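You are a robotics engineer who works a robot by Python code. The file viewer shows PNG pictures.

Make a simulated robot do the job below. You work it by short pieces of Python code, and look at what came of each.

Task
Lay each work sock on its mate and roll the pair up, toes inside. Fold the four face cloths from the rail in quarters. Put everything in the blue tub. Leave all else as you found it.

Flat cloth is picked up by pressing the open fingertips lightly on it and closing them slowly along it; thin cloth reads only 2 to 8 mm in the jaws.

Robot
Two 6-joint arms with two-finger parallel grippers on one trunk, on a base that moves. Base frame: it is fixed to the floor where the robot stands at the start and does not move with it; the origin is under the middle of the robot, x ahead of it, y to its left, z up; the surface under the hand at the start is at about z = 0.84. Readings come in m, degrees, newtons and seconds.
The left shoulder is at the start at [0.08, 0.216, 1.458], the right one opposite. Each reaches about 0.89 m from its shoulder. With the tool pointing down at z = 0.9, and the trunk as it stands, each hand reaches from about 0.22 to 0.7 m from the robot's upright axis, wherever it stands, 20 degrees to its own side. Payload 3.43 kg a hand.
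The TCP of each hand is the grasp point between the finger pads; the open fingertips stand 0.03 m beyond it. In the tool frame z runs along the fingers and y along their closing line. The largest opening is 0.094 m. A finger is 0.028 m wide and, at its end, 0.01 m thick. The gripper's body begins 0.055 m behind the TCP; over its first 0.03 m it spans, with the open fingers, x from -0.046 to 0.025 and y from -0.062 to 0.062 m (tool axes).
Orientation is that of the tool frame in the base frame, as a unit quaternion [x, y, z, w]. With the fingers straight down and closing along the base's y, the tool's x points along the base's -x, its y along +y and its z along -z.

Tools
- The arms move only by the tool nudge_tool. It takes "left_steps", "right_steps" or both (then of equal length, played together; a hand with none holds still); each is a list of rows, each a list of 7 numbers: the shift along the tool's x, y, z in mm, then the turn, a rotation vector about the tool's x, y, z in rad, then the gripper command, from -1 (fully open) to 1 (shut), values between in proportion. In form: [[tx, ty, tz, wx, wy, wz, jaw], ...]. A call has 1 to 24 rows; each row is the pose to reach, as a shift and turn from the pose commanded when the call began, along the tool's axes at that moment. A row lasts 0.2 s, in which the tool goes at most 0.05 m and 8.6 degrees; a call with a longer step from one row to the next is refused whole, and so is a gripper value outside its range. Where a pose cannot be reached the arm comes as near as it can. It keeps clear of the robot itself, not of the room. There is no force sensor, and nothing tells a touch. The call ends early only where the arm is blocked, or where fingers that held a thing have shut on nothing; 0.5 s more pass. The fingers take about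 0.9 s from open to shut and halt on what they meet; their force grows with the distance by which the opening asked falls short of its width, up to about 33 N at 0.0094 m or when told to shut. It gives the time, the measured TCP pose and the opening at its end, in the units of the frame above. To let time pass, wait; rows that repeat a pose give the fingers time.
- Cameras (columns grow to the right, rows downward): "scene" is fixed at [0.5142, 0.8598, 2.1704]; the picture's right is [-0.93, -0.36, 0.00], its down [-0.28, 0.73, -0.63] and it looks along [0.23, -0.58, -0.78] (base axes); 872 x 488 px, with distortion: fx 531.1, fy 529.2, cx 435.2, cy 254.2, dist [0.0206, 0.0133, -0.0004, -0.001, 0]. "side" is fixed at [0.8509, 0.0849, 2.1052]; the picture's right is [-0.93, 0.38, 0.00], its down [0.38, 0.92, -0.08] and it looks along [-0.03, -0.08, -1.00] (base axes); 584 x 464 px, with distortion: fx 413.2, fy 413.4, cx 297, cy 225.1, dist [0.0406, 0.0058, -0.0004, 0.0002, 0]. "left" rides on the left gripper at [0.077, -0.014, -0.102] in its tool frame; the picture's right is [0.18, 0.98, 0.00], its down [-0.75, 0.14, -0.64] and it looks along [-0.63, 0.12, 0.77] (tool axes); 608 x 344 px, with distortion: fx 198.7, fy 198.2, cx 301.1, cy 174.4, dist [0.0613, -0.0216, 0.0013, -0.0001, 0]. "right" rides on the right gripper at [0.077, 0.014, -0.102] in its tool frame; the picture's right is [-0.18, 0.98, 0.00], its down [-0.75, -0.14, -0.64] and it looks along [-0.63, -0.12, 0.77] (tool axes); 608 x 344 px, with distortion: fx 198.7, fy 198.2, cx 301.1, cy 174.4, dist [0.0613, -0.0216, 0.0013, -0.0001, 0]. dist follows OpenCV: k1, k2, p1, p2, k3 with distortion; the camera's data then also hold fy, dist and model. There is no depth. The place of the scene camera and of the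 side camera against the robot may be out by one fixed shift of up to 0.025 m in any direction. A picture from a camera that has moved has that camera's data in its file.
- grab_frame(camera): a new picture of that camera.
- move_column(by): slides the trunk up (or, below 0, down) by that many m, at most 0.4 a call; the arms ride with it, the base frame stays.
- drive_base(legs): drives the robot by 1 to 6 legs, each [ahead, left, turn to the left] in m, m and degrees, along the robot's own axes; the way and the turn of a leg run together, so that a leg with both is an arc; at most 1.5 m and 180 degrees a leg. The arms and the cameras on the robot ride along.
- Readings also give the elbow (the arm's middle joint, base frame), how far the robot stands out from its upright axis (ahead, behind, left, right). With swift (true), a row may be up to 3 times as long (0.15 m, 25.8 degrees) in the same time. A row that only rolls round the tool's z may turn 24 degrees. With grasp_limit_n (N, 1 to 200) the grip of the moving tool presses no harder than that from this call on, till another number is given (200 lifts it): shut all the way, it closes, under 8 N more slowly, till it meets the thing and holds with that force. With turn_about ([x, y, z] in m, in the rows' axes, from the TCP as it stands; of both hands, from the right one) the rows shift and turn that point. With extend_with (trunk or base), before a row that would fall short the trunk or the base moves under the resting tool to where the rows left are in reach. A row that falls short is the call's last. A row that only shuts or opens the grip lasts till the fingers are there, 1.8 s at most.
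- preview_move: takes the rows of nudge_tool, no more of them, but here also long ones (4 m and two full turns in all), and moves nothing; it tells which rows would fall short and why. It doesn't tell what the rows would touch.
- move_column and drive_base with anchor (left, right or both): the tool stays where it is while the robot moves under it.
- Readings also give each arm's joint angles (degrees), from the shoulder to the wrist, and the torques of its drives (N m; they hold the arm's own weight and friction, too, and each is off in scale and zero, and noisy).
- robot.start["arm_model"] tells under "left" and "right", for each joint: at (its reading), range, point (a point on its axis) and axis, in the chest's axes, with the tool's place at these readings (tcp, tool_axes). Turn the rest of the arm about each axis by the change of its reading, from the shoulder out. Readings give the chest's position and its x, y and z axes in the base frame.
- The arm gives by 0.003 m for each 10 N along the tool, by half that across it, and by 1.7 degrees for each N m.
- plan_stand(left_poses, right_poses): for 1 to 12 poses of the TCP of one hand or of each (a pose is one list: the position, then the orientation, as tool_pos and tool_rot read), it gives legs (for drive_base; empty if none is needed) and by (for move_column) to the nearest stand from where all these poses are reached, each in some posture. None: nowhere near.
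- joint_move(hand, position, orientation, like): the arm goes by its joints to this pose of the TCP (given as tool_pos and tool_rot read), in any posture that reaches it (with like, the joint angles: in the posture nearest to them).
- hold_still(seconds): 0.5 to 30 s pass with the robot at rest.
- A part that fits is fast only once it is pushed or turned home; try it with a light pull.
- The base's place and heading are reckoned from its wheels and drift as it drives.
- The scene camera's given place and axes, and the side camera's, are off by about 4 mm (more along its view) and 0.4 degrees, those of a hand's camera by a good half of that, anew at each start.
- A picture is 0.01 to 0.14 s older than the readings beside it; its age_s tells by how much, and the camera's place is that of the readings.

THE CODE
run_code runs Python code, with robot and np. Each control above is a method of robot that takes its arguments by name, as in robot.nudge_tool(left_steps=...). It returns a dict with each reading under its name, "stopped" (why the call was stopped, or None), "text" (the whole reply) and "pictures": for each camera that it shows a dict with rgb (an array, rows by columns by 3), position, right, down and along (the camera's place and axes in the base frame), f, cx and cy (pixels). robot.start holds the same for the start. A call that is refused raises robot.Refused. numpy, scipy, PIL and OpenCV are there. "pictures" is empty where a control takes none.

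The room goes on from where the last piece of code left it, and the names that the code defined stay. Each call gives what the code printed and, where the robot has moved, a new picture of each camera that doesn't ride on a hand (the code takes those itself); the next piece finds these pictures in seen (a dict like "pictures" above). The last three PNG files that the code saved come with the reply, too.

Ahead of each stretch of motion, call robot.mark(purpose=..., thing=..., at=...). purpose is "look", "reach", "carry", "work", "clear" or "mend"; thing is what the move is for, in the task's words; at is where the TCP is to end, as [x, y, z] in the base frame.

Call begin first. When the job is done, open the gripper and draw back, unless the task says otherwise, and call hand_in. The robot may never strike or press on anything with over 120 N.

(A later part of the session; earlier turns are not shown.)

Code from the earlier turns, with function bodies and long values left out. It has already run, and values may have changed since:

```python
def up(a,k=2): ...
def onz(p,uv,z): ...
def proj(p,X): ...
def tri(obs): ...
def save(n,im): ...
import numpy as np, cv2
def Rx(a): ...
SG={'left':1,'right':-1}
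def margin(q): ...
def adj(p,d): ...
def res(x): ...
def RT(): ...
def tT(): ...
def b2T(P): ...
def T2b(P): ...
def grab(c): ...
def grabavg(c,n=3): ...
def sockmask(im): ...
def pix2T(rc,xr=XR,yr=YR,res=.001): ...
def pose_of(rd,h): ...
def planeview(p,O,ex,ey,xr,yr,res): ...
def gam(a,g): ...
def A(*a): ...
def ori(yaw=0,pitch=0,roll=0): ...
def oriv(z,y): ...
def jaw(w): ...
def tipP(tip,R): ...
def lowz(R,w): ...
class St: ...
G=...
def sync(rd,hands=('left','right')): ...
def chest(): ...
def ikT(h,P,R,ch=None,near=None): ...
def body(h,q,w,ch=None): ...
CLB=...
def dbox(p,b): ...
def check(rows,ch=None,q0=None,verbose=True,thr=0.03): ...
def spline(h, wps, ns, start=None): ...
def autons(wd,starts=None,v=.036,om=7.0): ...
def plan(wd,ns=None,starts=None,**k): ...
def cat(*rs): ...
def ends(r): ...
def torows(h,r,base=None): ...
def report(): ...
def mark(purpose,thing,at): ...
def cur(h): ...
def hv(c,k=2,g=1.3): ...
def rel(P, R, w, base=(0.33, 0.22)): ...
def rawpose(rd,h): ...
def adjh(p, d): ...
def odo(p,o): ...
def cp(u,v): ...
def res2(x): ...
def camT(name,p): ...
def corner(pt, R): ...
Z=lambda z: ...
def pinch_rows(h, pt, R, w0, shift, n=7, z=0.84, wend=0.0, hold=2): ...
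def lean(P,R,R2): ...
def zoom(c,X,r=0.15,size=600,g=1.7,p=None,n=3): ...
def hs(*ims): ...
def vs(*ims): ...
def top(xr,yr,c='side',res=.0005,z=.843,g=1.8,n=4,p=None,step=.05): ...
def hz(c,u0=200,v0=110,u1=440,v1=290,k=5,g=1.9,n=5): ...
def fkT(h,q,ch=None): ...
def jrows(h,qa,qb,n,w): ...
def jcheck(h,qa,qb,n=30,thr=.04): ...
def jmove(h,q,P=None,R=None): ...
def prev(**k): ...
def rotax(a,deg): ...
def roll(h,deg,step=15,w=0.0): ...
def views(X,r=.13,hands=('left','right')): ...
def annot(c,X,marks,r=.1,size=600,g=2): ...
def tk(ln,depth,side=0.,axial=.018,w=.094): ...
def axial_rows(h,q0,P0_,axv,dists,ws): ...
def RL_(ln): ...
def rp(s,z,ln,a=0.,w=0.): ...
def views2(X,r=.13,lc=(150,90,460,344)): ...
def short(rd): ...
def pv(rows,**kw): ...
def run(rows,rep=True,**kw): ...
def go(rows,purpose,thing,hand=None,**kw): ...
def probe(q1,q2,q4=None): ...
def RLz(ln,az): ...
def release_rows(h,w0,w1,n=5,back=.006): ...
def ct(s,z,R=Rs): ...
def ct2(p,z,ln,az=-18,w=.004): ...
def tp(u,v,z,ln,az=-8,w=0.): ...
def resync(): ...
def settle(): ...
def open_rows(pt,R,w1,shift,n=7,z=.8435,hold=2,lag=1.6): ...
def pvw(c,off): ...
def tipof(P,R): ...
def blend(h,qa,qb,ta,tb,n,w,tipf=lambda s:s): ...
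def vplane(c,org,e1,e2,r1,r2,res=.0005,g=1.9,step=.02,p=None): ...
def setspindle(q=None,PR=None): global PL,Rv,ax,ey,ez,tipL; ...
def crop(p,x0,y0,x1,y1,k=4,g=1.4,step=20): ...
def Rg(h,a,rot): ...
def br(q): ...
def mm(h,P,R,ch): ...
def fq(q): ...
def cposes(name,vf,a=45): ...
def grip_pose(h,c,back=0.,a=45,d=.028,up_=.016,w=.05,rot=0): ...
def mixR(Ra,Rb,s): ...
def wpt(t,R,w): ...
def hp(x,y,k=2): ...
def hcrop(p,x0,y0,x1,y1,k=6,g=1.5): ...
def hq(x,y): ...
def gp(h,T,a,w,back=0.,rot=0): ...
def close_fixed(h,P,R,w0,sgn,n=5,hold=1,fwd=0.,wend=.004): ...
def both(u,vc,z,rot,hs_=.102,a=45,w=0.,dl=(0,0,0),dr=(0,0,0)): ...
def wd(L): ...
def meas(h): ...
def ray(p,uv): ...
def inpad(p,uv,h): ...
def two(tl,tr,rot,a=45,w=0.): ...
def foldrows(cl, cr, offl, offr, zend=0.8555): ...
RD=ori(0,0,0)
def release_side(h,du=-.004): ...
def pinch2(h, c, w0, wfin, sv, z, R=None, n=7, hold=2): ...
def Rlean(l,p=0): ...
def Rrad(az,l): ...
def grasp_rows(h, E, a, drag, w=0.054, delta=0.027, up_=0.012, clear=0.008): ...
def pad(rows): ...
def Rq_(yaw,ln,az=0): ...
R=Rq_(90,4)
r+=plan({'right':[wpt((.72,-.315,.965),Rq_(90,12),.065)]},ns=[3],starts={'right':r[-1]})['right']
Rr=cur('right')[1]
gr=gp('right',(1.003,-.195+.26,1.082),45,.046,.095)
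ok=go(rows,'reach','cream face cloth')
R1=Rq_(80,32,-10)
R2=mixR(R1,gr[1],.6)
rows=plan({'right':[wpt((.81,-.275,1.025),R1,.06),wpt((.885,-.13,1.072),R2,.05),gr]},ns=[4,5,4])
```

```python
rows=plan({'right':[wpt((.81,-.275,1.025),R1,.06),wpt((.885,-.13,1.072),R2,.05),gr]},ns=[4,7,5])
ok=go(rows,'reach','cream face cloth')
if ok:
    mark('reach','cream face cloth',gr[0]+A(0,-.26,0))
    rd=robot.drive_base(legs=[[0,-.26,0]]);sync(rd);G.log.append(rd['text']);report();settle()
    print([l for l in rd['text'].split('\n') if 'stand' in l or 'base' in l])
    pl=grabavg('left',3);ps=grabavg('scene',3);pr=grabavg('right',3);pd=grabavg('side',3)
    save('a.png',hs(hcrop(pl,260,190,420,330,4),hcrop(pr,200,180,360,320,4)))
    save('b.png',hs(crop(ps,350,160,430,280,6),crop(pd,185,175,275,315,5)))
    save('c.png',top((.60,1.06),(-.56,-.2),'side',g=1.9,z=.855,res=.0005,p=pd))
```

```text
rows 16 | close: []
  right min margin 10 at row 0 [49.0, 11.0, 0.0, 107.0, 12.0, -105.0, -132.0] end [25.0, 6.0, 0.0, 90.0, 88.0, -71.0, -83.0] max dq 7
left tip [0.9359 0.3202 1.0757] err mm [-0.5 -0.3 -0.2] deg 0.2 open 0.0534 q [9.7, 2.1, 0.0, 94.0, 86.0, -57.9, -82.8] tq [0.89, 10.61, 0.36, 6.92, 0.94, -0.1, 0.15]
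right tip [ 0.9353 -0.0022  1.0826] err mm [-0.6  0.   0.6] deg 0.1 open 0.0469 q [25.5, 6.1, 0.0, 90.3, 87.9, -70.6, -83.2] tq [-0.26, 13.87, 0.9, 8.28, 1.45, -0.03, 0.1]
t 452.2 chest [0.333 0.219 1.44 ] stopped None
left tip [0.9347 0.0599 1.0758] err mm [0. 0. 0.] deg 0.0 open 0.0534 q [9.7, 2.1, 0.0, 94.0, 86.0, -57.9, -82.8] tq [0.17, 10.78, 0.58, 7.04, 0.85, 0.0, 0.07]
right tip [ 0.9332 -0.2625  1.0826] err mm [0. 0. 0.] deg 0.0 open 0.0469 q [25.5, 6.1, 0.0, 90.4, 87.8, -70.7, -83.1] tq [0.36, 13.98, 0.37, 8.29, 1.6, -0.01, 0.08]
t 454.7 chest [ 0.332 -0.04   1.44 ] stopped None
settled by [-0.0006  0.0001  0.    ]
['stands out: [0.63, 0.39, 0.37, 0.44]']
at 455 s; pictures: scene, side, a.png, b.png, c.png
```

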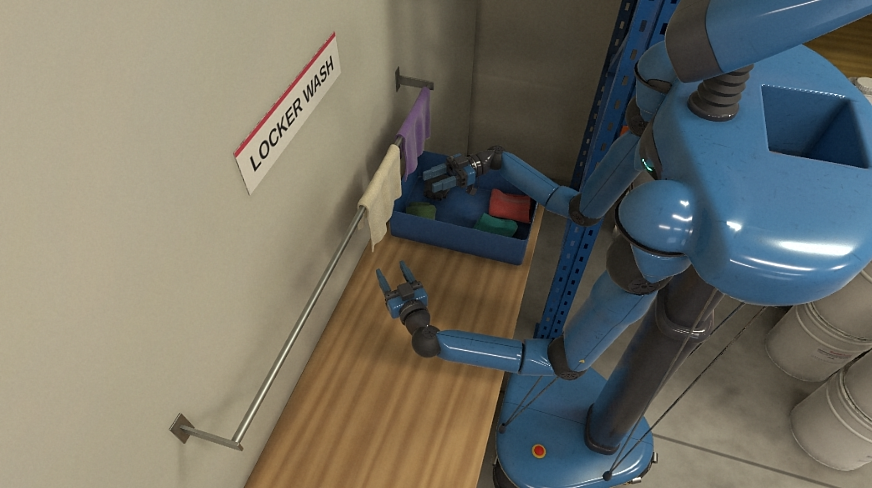

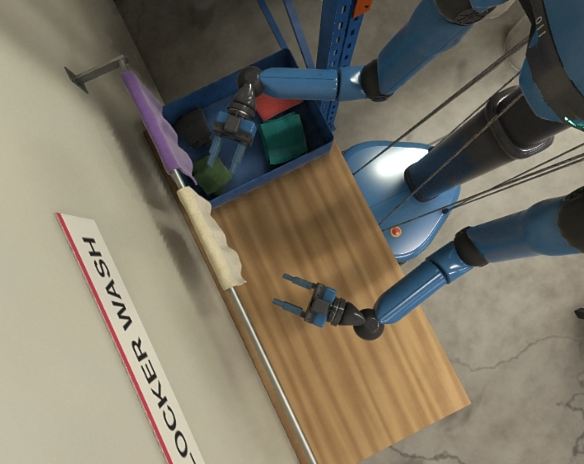

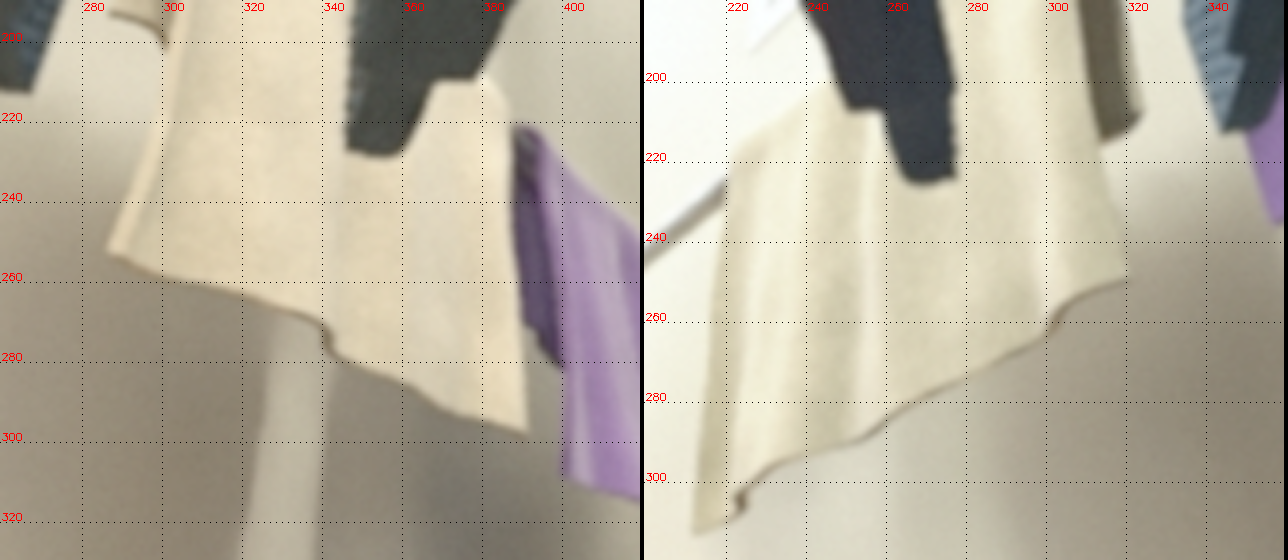

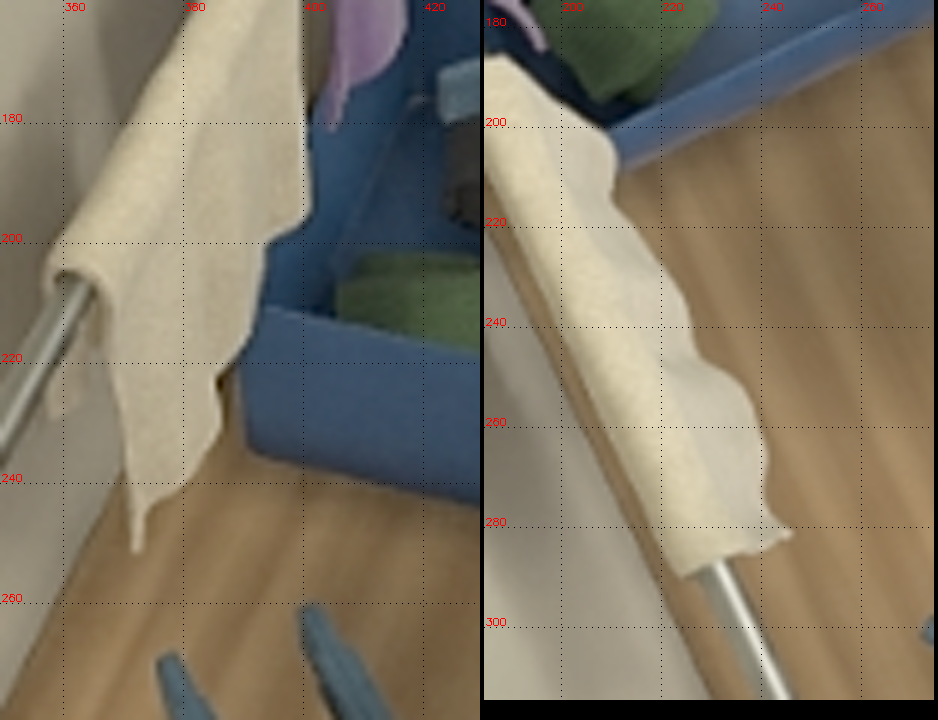

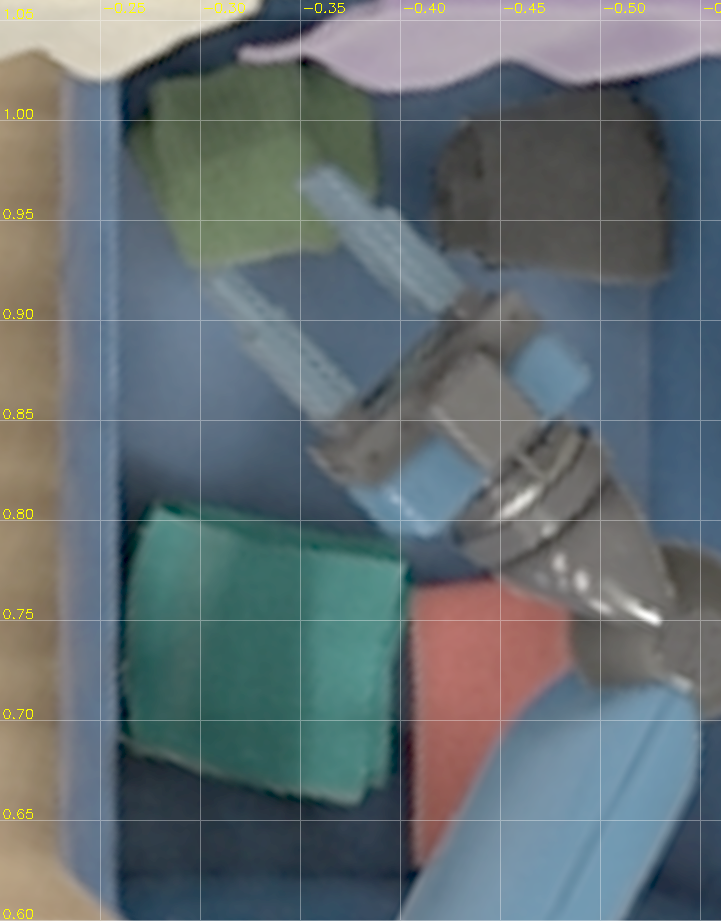

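```python
print('L hands',tri([(pl,hq(287,252)),(pr,hq(212,313))]),'fixed',tri([(ps,(372.2,251.5)),(pd,(246,281))]))
ER=tri([(pl,hq(391.5,298)),(pr,hq(321,250))]);print('R hands',ER,proj(ps,ER[0]),proj(pd,ER[0]))
print([onz(pd,uv,1.066).round(3)[:2].tolist() for uv in [(202,196),(209,201),(211,207),(210,215),(217,224),(225,235),(227,245),(235,250),(241,265),(241,276),(246,281)]])
def marks(p,c,X,r=.07):
    im=zoom(c,X,r,420,1.6,p=p).copy();uv0=proj(p,X)[0];k=420/(2*r*p['f']/np.linalg.norm(np.array(X)-p['position']))
    return im,uv0,k
out=[]
for h in SG:
    t,R=meas(h);w=G.rd[h+'_opening']
    for c,p in (('side',pd),('scene',ps)):
        im,uv0,k=marks(p,c,t)
        for sy in (-1,1):
            for d in (0,.01):
                q=(proj(p,t+sy*(w/2+d)*R[:,1]-.014*R[:,0])[0]-uv0)*k+210;cv2.circle(im,(int(q[0]),int(q[1])),2,(255,0,0),-1)
        out.append(im)
save('a.png',vs(hs(*out[:2]),hs(*out[2:])))
```

```text
L hands (array([1.001 , 0.0123, 1.0625]), [0.001, 0.001]) fixed (array([0.9996, 0.0094, 1.0594]), [0.0009, 0.0009])
R hands (array([ 0.9969, -0.2152,  1.0723]), [0.0011, 0.0011]) [[401.1616 191.4777]] [[206.4639 199.7872]]
[[1.004, -0.23], [0.993, -0.211], [0.995, -0.195], [1.006, -0.178], [1.001, -0.15], [0.995, -0.116], [1.001, -0.092], [0.989, -0.072], [0.992, -0.032], [1.004, -0.007], [0.998, 0.009]]
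at 455 s; pictures: a.png
```

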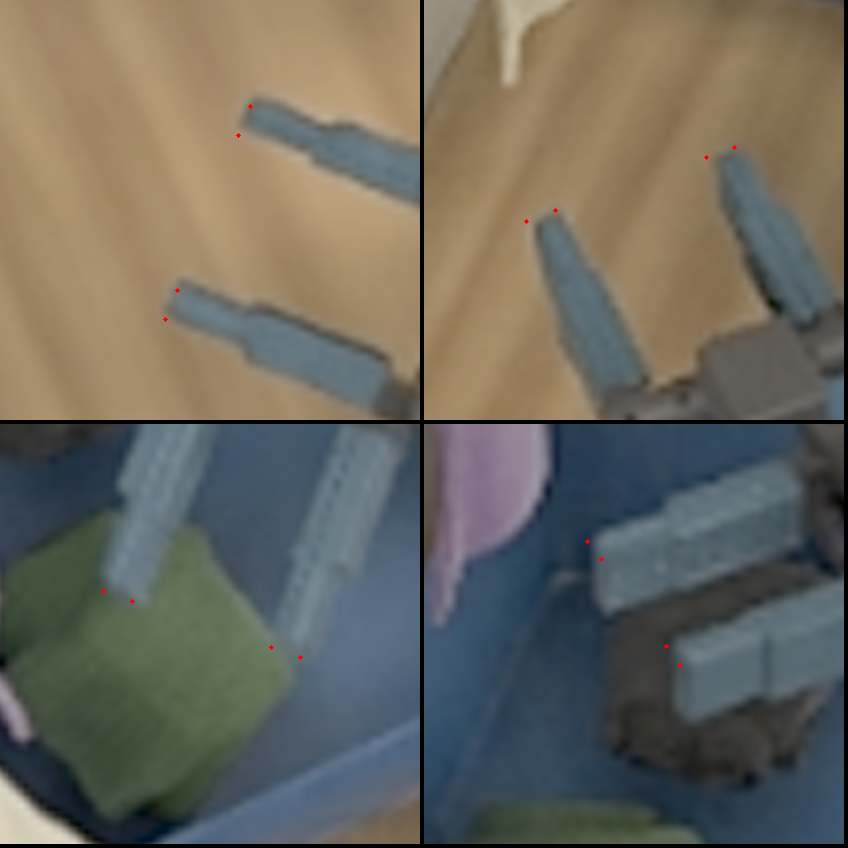

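```python
rows=pad({'left':grasp_rows('left',(1.001,.0123,1.0625),48,.036,up_=.014),'right':grasp_rows('right',(.997,-.2152,1.072),46,.046,w=.052,up_=.014)})
ok=go(rows,'reach','cream face cloth',hand='right')
save('a.png',hs(hz('left',220,100,420,290,3,1.2,3),hz('right',190,100,390,290,3,1.2,3)))
save('b.png',hs(zoom('scene',A(1.0,-.1,1.1),.18,600,1.3,n=2),zoom('side',A(1.0,-.1,1.1),.18,600,1.3,n=2)))
```

```text
rows 14 | close: [(('left', 'cream', 'tip'), -0.012, 'tip', 5), (('right', 'purple', 'arm'), -0.003, 'fing', 2), (('right', 'purple', 'tip'), 0.007, 'tip', 0), (('right', 'cream', 'tip'), -0.018, 'tip', 6)]
  left min margin 58 at row 0 [4.0, 6.0, 0.0, 89.0, 86.0, -52.0, -83.0] end [-0.0, 10.0, 0.0, 85.0, 86.0, -47.0, -84.0] max dq 6
  right min margin 50 at row 0 [19.0, 9.0, 0.0, 88.0, 87.0, -65.0, -83.0] end [15.0, 10.0, 0.0, 87.0, 86.0, -62.0, -83.0] max dq 5
left tip [ 0.9894 -0.0041  1.0783] err mm [ 0.4  1.  -0.2] deg 0.4 open 0.0034 q [-0.6, 9.9, 0.0, 84.9, 85.4, -46.9, -83.5] tq [0.76, 12.45, 0.33, 7.07, 0.84, 0.0, 0.15]
right tip [ 0.976  -0.1969  1.0878] err mm [ 0.6  1.5 -0.2] deg 0.2 open 0.0034 q [15.2, 9.8, 0.0, 86.7, 86.5, -61.8, -82.7] tq [-0.57, 15.82, 0.57, 8.23, 1.48, 0.12, 0.06]
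t 458.1 chest [ 0.332 -0.038  1.44 ] stopped None
at 458 s; pictures: scene, side, a.png, b.png
```

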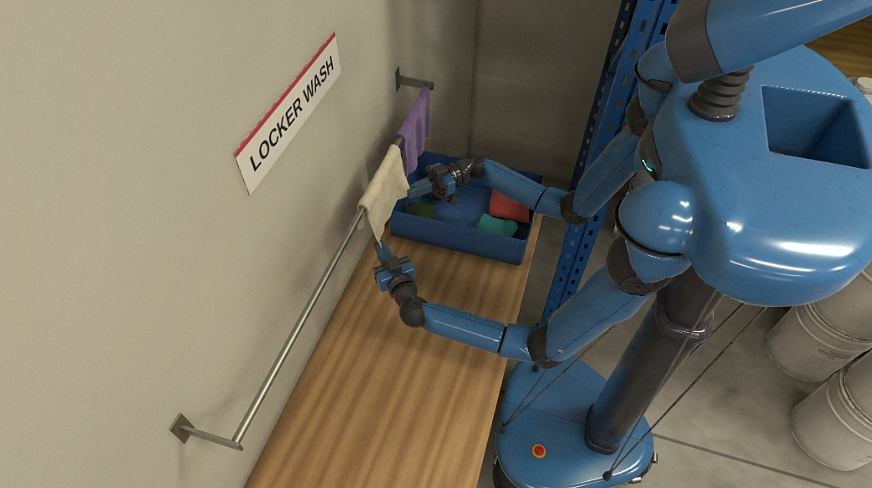

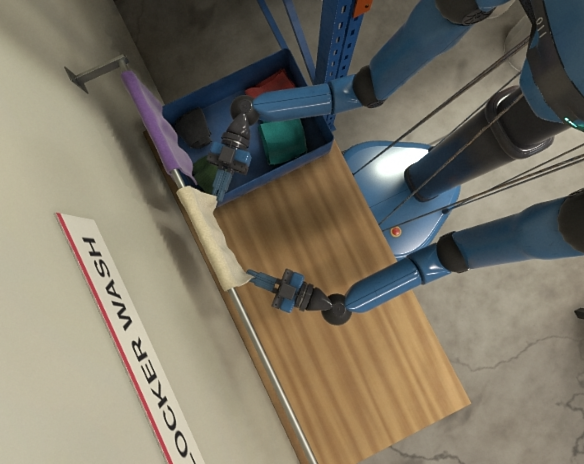

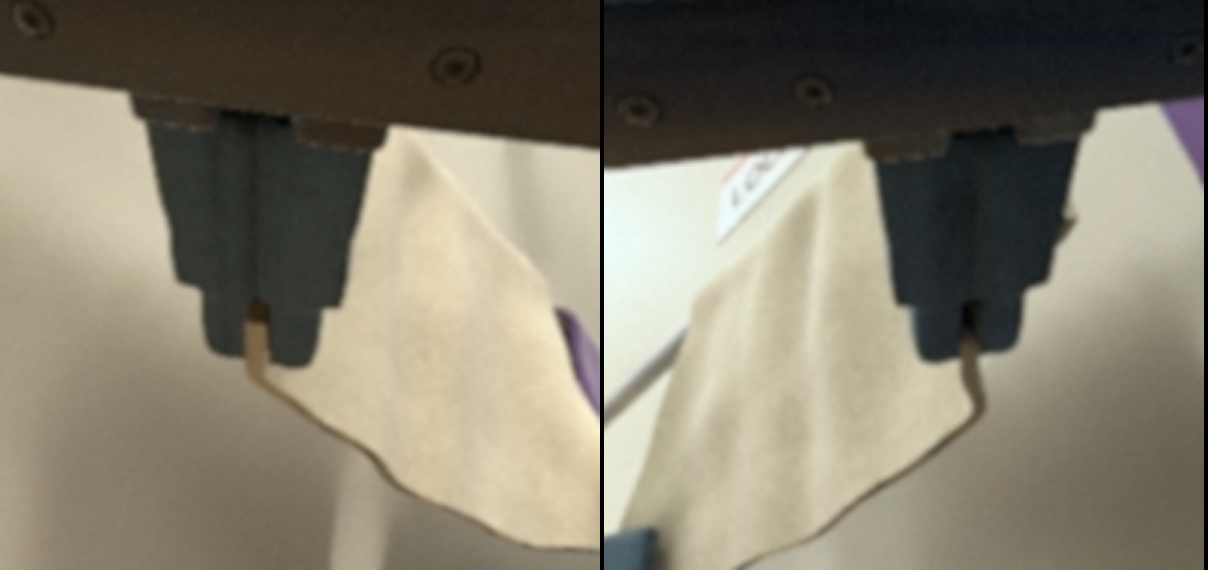

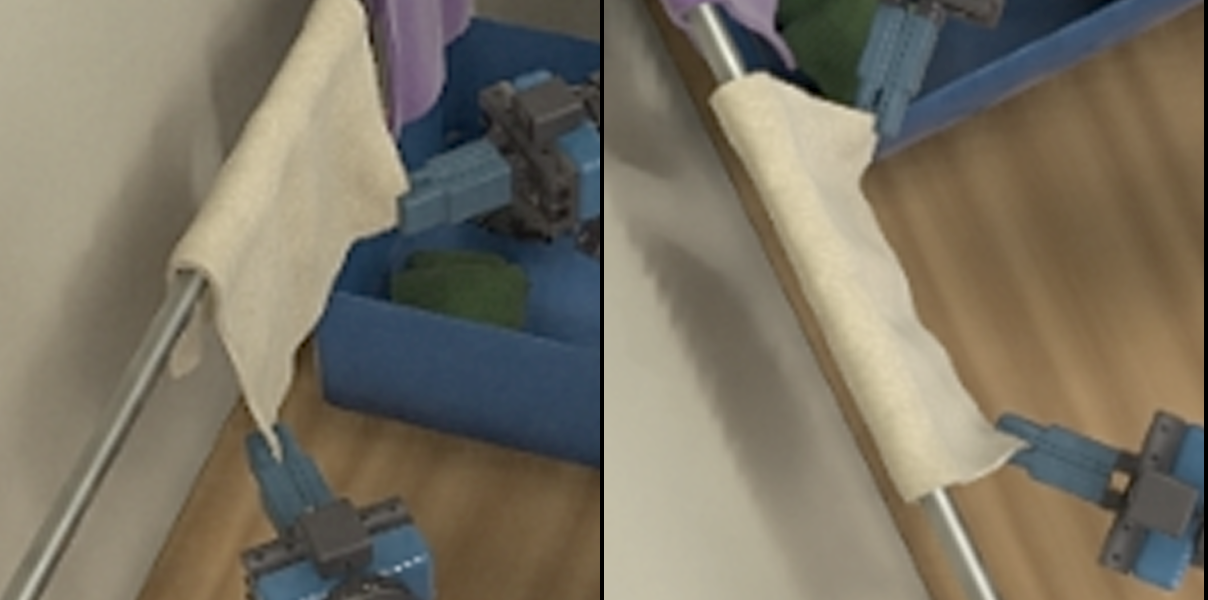

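```python
CLB.pop('cream',None)
VF=.09
L=[both(.93,-.098,1.105,8,.098,46,dr=(0,0,.004)),both(.85,-.08,1.14,20,.099),both(.79,-.02,1.145,33,.1),both(.772,.05,1.13,41,.1),both(.77,VF,1.11,45,.1)]
rows=plan(wd(L),ns=[4,4,4,4,3])
ok=go(rows,'carry','cream face cloth',hand='right')
pl=grabavg('left',3);ps=grabavg('scene',3);pr=grabavg('right',3);pd=grabavg('side',3)
save('b.png',hs(zoom('scene',A(.77,VF,1.0),.2,600,1.3,p=ps),zoom('side',A(.77,VF,1.05),.2,600,1.3,p=pd)))
save('c.png',hs(hcrop(pl,400,240,480,330,7,1.1),hcrop(pr,140,240,220,330,7,1.1)))
```

```text
rows 19 | close: []
  left min margin 7 at row 18 [37.0, -3.0, 0.0, 128.0, 65.0, -108.0, -24.0] end [37.0, -3.0, 0.0, 128.0, 65.0, -108.0, -24.0] max dq 8
  right min margin 8 at row 13 [-1.0, -12.0, 0.0, 139.0, 45.0, -78.0, -11.0] end [-18.0, -10.0, 0.0, 135.0, 33.0, -73.0, 4.0] max dq 6
left tip [0.7704 0.1916 1.1091] err mm [ 0.4  1.7 -1. ] deg 0.3 open 0.0034 q [37.4, -3.0, 0.0, 127.6, 65.6, -107.8, -24.3] tq [0.07, 8.27, 0.51, 6.0, 0.83, 0.31, 0.23]
right tip [ 0.7708 -0.0084  1.11  ] err mm [0.8 1.6 0.1] deg 0.2 open 0.0034 q [-18.5, -10.0, 0.0, 134.8, 32.6, -73.5, 4.6] tq [0.62, 6.79, 0.99, 8.51, 0.94, 0.95, 0.11]
t 462.4 chest [ 0.332 -0.038  1.44 ] stopped None
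at 466 s; pictures: scene, side, b.png, c.png
```

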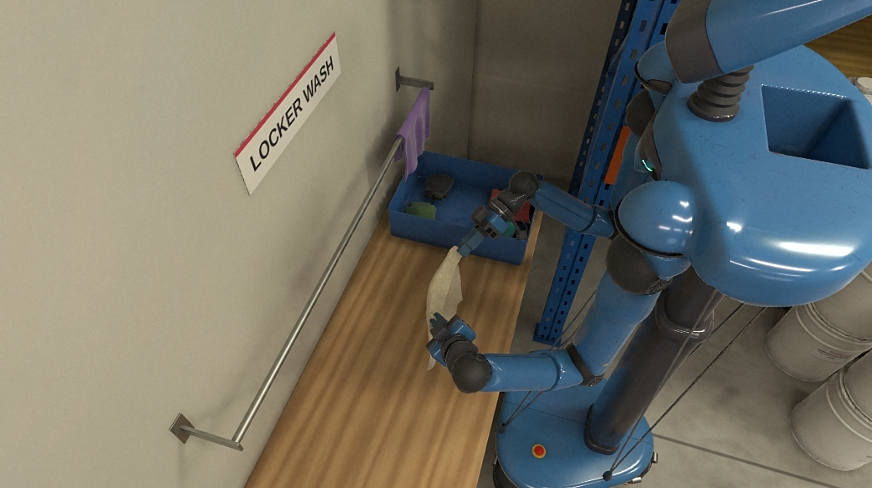

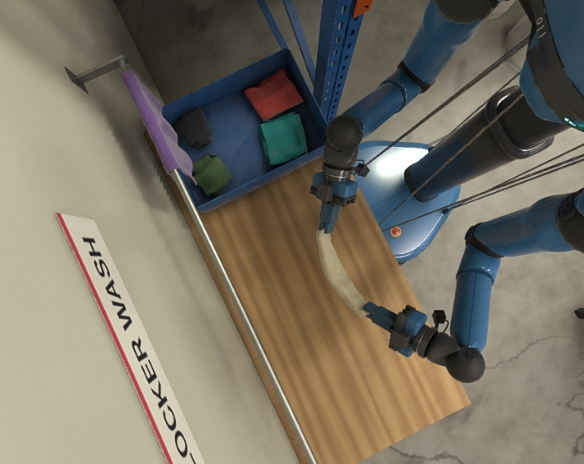

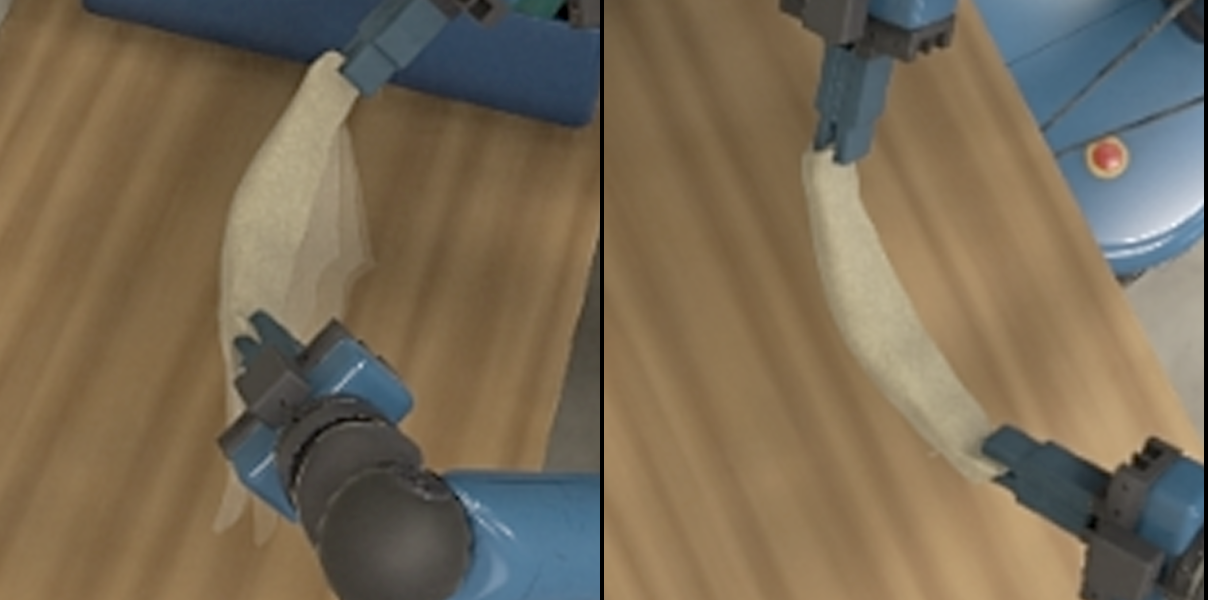

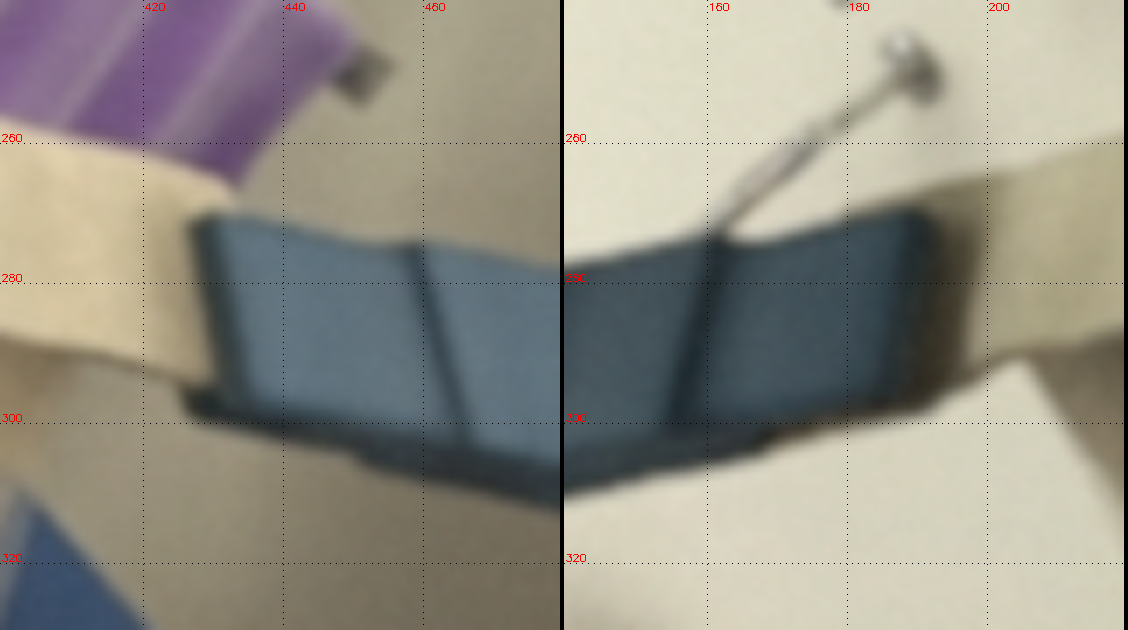

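```python
print(inpad(pl,hq(433,266),'right'),inpad(pl,hq(426,294),'right'),inpad(pr,hq(168,302),'left'))
HS=.103
L=[both(.785,VF,1.057,48,HS),both(.828,VF,1.02,52,HS),both(.873,VF,.98,56,HS),both(.908,VF,.945,60,HS)]
rows=plan(wd(L),ns=[3,3,3,3])
ok=go(rows,'work','cream face cloth',hand='right')
save('a.png',hs(top((.68,1.0),(-.09,.27),'side',g=1.1),top((.68,1.0),(-.09,.27),'scene',g=1.1)))
```

```text
[-0.021  -0.     -0.0132] [ 0.0117 -0.      0.0013] [ 0.014   0.     -0.0218]
rows 12 | close: []
  left min margin 8 at row 0 [37.0, -4.0, 0.0, 125.0, 64.0, -107.0, -27.0] end [24.0, 15.0, 0.0, 79.0, 52.0, -91.0, -34.0] max dq 5
  right min margin 15 at row 0 [-18.0, -11.0, 0.0, 132.0, 34.0, -71.0, 2.0] end [-11.0, 10.0, 0.0, 86.0, 44.0, -66.0, -10.0] max dq 5
left tip [0.9088 0.195  0.9446] err mm [ 0.8  1.9 -0.4] deg 0.2 open 0.0034 q [24.4, 15.3, 0.0, 79.4, 52.0, -90.7, -33.9] tq [1.1, 14.36, 0.74, 5.8, 0.94, -0.23, 0.1]
right tip [ 0.9085 -0.0116  0.945 ] err mm [0.5 1.4 0. ] deg 0.2 open 0.0034 q [-10.9, 10.4, 0.0, 86.2, 43.4, -66.2, -9.4] tq [-0.3, 15.3, 0.79, 8.09, 1.1, 0.53, 0.15]
t 469.4 chest [ 0.333 -0.038  1.44 ] stopped None
at 470 s; pictures: scene, side, a.png
```

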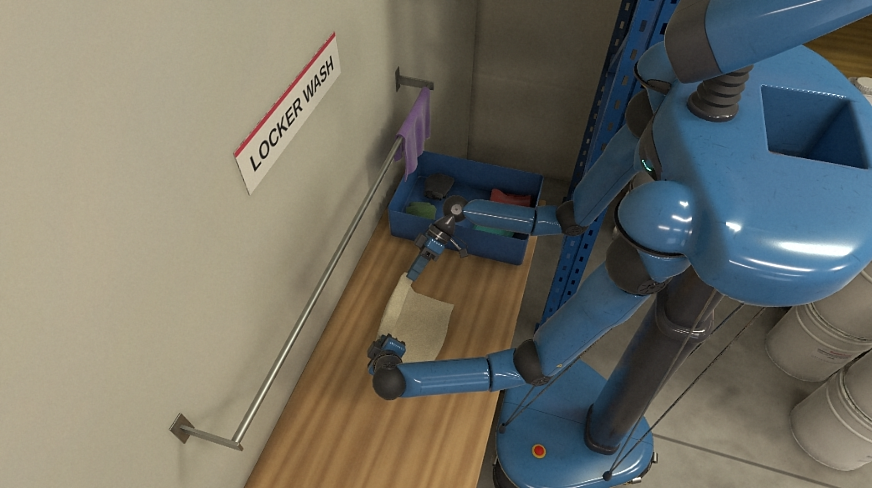

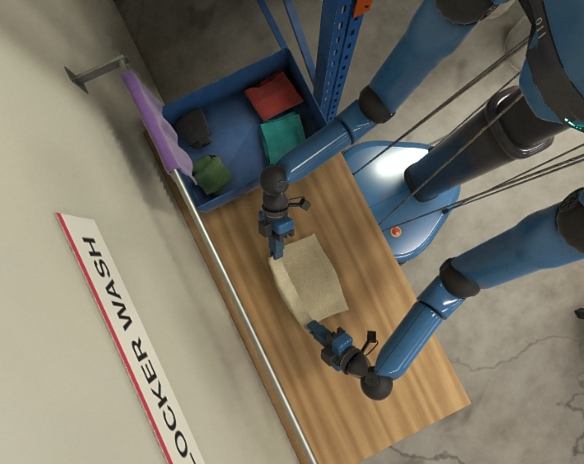

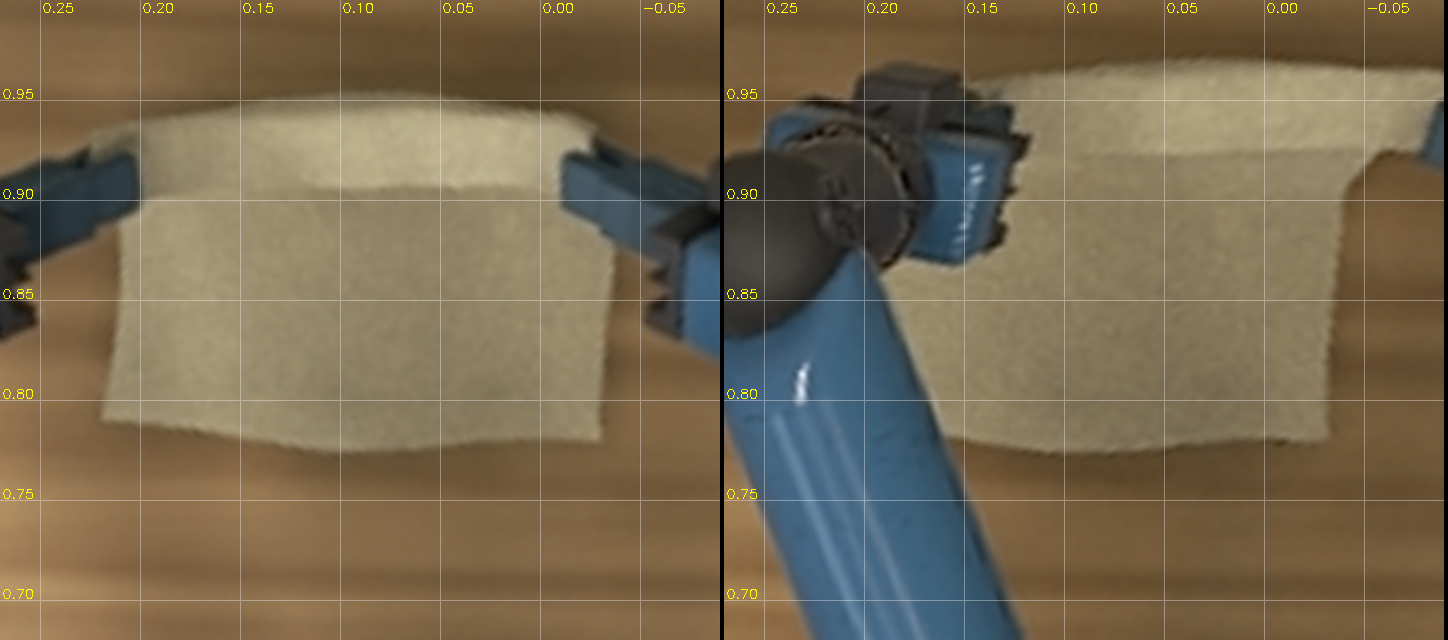

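```python
rows=foldrows((.784,.2195),(.774,-.0295),(.014,.023),(.012,.016),zend=.8538)
ok=go(rows,'work','cream face cloth',hand='right')
save('a.png',hs(top((.70,.98),(-.08,.26),'side',g=1.1),top((.70,.98),(-.08,.26),'scene',g=1.1)))
save('b.png',hs(top((.72,.92),(.08,.28),'left',g=1.1,z=.845),top((.72,.92),(-.09,.11),'right',g=1.1,z=.845)))
```

```text
rows 11 | close: [(('left', 'table', 'tip'), 0.009, 'tip', 10), (('right', 'table', 'tip'), 0.009, 'tip', 10)]
  left min margin 14 at row 8 [26.0, 9.0, 0.0, 79.0, 41.0, -101.0, -25.0] end [26.0, 9.0, 0.0, 76.0, 40.0, -100.0, -25.0] max dq 2
  right min margin 39 at row 8 [-13.0, 2.0, 0.0, 87.0, 41.0, -76.0, 5.0] end [-13.0, 3.0, 0.0, 85.0, 41.0, -76.0, 5.0] max dq 2
left tip [0.7984 0.1977 0.8536] err mm [ 0.3  1.2 -0.2] deg 0.3 open 0.0034 q [26.1, 9.4, 0.0, 76.2, 40.0, -99.9, -25.5] tq [0.78, 11.13, 0.55, 6.34, 0.56, -0.48, 0.15]
right tip [ 0.7865 -0.0124  0.8542] err mm [0.6 1.2 0.5] deg 0.4 open 0.0034 q [-13.7, 2.9, 0.0, 84.5, 40.8, -75.7, 5.2] tq [-0.04, 12.58, 0.4, 8.0, 1.06, 0.11, 0.08]
t 472.3 chest [ 0.332 -0.038  1.44 ] stopped None
at 472 s; pictures: scene, side, a.png, b.png
```

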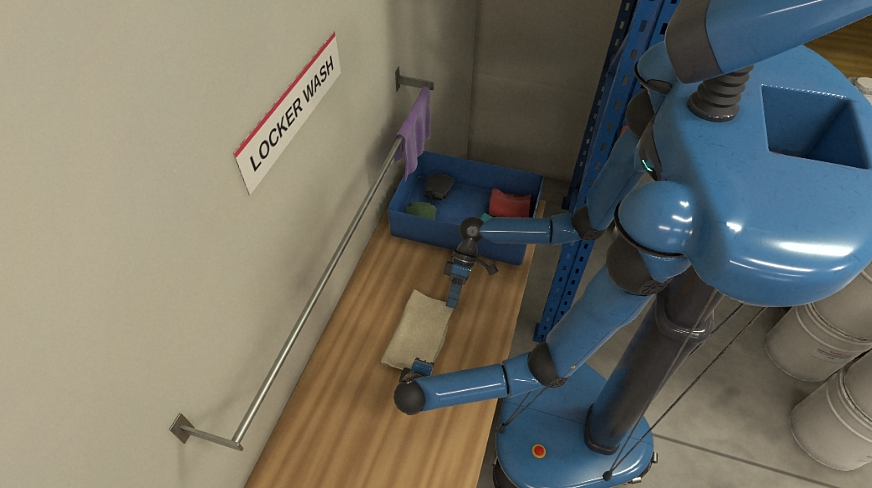

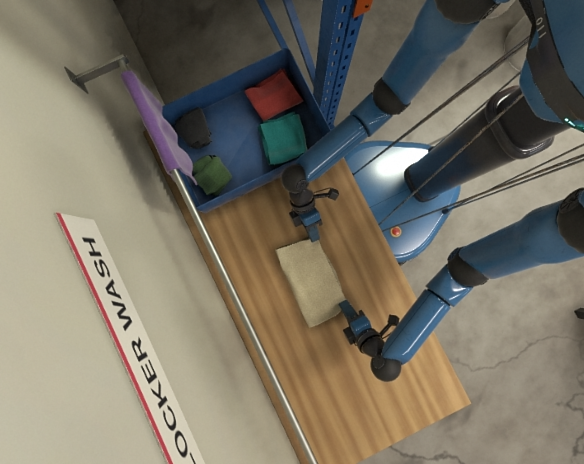

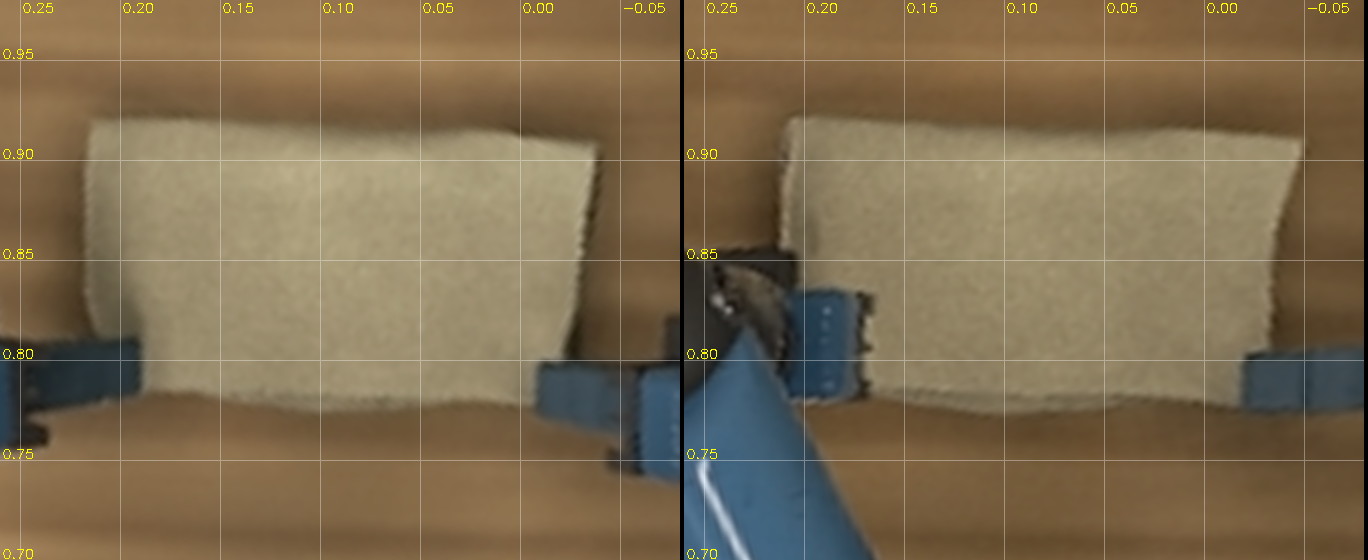

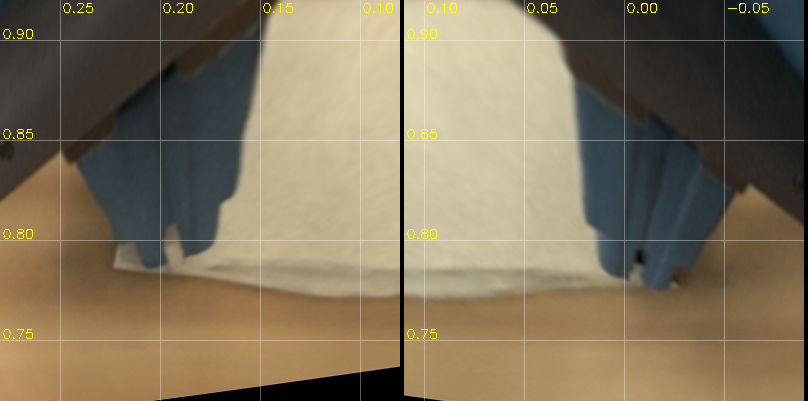

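```python
rl={h:release_side(h,-.002) for h in SG};st={h:rl[h][-1] for h in SG}
Rl=st['left'][1];Rr=st['right'][1];Rw=Rg('left',45,45)
nx=plan({'left':[wpt((.81,.255,.92),mixR(Rl,Rw,.35),.035),wpt((.84,.27,.975),mixR(Rl,Rw,.8),.05),wpt((.855,.27,1.0),Rw,.054)],
         'right':[wpt((.795,-.04,.90),mixR(Rr,RD,.3),.04),wpt((.83,.04,.91),mixR(Rr,RD,.8),.06),wpt((.845,.096,.89),RD,.064)]},ns=[3,5,4],starts=st)
ok=go(cat(rl,nx),'clear','cream face cloth',hand='right')
save('a.png',hs(top((.70,.98),(-.08,.26),'side',g=1.1,z=.846),top((.70,.98),(-.08,.26),'right',g=1.1,z=.846)))
```

```text
rows 18 | close: [(('left', 'table', 'tip'), 0.006, 'tip', 1), (('right', 'table', 'tip'), 0.006, 'tip', 1)]
  left min margin 10 at row 7 [34.0, 10.0, 0.0, 84.0, 44.0, -105.0, -31.0] end [39.0, 10.0, 0.0, 92.0, 61.0, -99.0, -46.0] max dq 3
  right min margin 19 at row 13 [-32.0, 22.0, 0.0, 79.0, 7.0, -96.0, 33.0] end [-39.0, 36.0, 0.0, 53.0, -0.0, -89.0, 39.0] max dq 8
left tip [0.8554 0.272  0.9999] err mm [ 0.4  2.  -0.1] deg 0.4 open 0.0544 q [39.2, 9.8, 0.0, 91.9, 61.0, -98.8, -45.9] tq [0.52, 12.29, 0.71, 6.34, 0.89, -0.05, 0.1]
right tip [0.8451 0.0971 0.8903] err mm [0.2 1.1 0.3] deg 0.2 open 0.0634 q [-39.3, 35.9, 0.0, 53.1, 0.1, -89.0, 38.8] tq [-0.27, 22.96, 0.6, 8.38, 0.2, -0.05, 0.11]
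t 476.8 chest [ 0.332 -0.038  1.44 ] stopped None
at 477 s; pictures: scene, side, a.png
```

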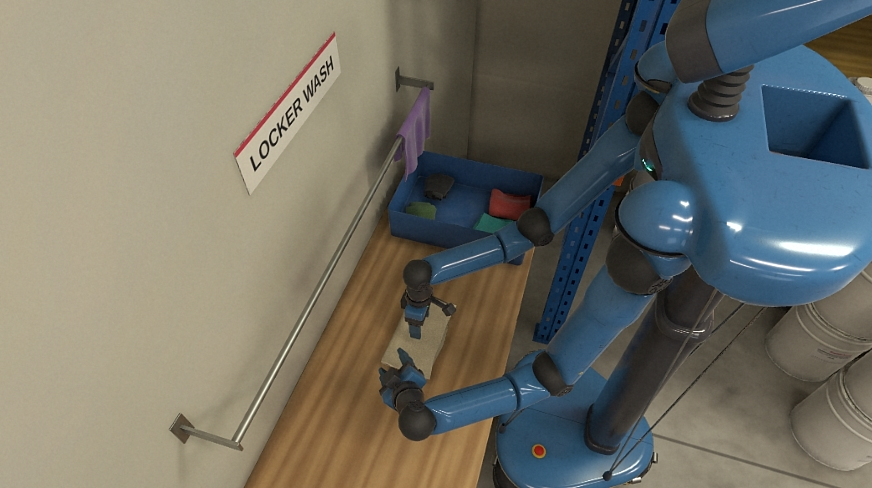

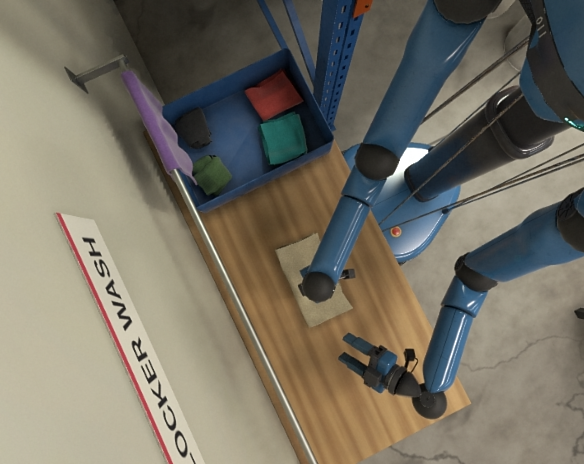

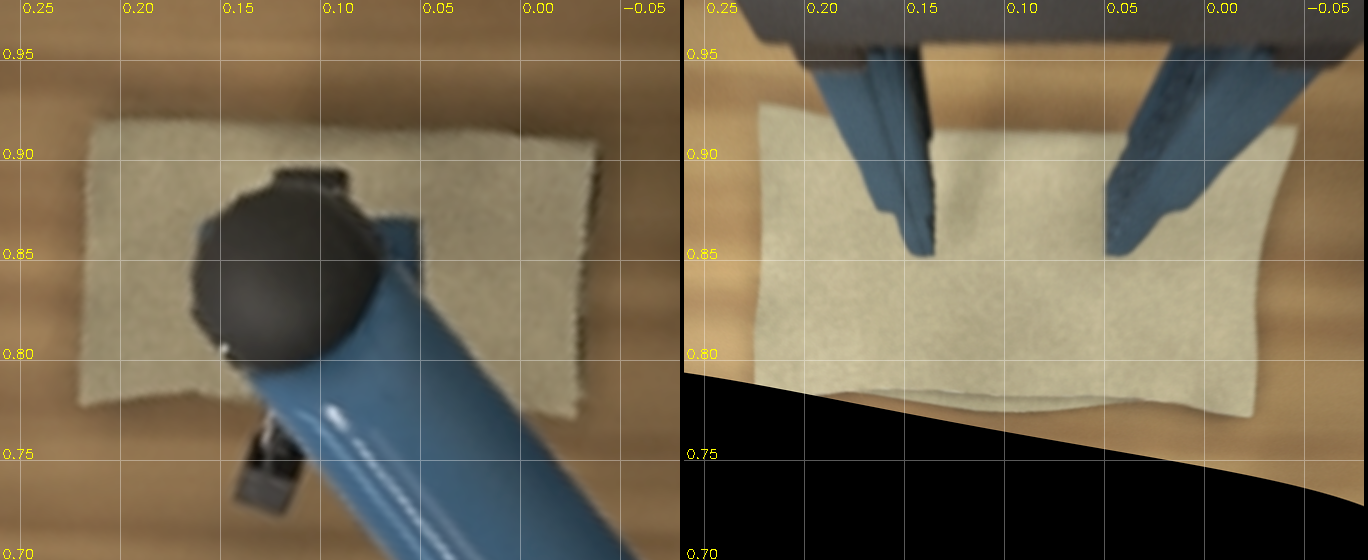

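```python
import inspect
report()
print(cur('right'),cur('left'))
im=top((.58,1.12),(-.58,.35),'side',res=.001,g=1.5)
save('a.png',im)
p=grabavg('scene',3);save('b.png',up(gam(p['rgb'],1.3),2))
save('c.png',up(gam(grabavg('right',2)['rgb'][::-1,::-1].copy(),1.5),2))
```

```text
left tip [0.8554 0.272  0.9999] err mm [ 0.4  2.  -0.1] deg 0.4 open 0.0544 q [39.2, 9.8, 0.0, 91.9, 61.0, -98.8, -45.9] tq [0.52, 12.29, 0.71, 6.34, 0.89, -0.05, 0.1]
right tip [0.8451 0.0971 0.8903] err mm [0.2 1.1 0.3] deg 0.2 open 0.0634 q [-39.3, 35.9, 0.0, 53.1, 0.1, -89.0, 38.8] tq [-0.27, 22.96, 0.6, 8.38, 0.2, -0.05, 0.11]
t 476.8 chest [ 0.332 -0.038  1.44 ] stopped None
(array([0.845, 0.096, 0.92 ]), array([[-1.,  0., -0.],
       [ 0.,  1., -0.],
       [ 0., -0., -1.]]), 0.064) (array([0.84  , 0.2912, 1.015 ]), array([[-0.7071,  0.5   ,  0.5   ],
       [ 0.    ,  0.7071, -0.7071],
       [-0.7071, -0.5   , -0.5   ]]), 0.054)
at 477 s; pictures: a.png, b.png, c.png
```

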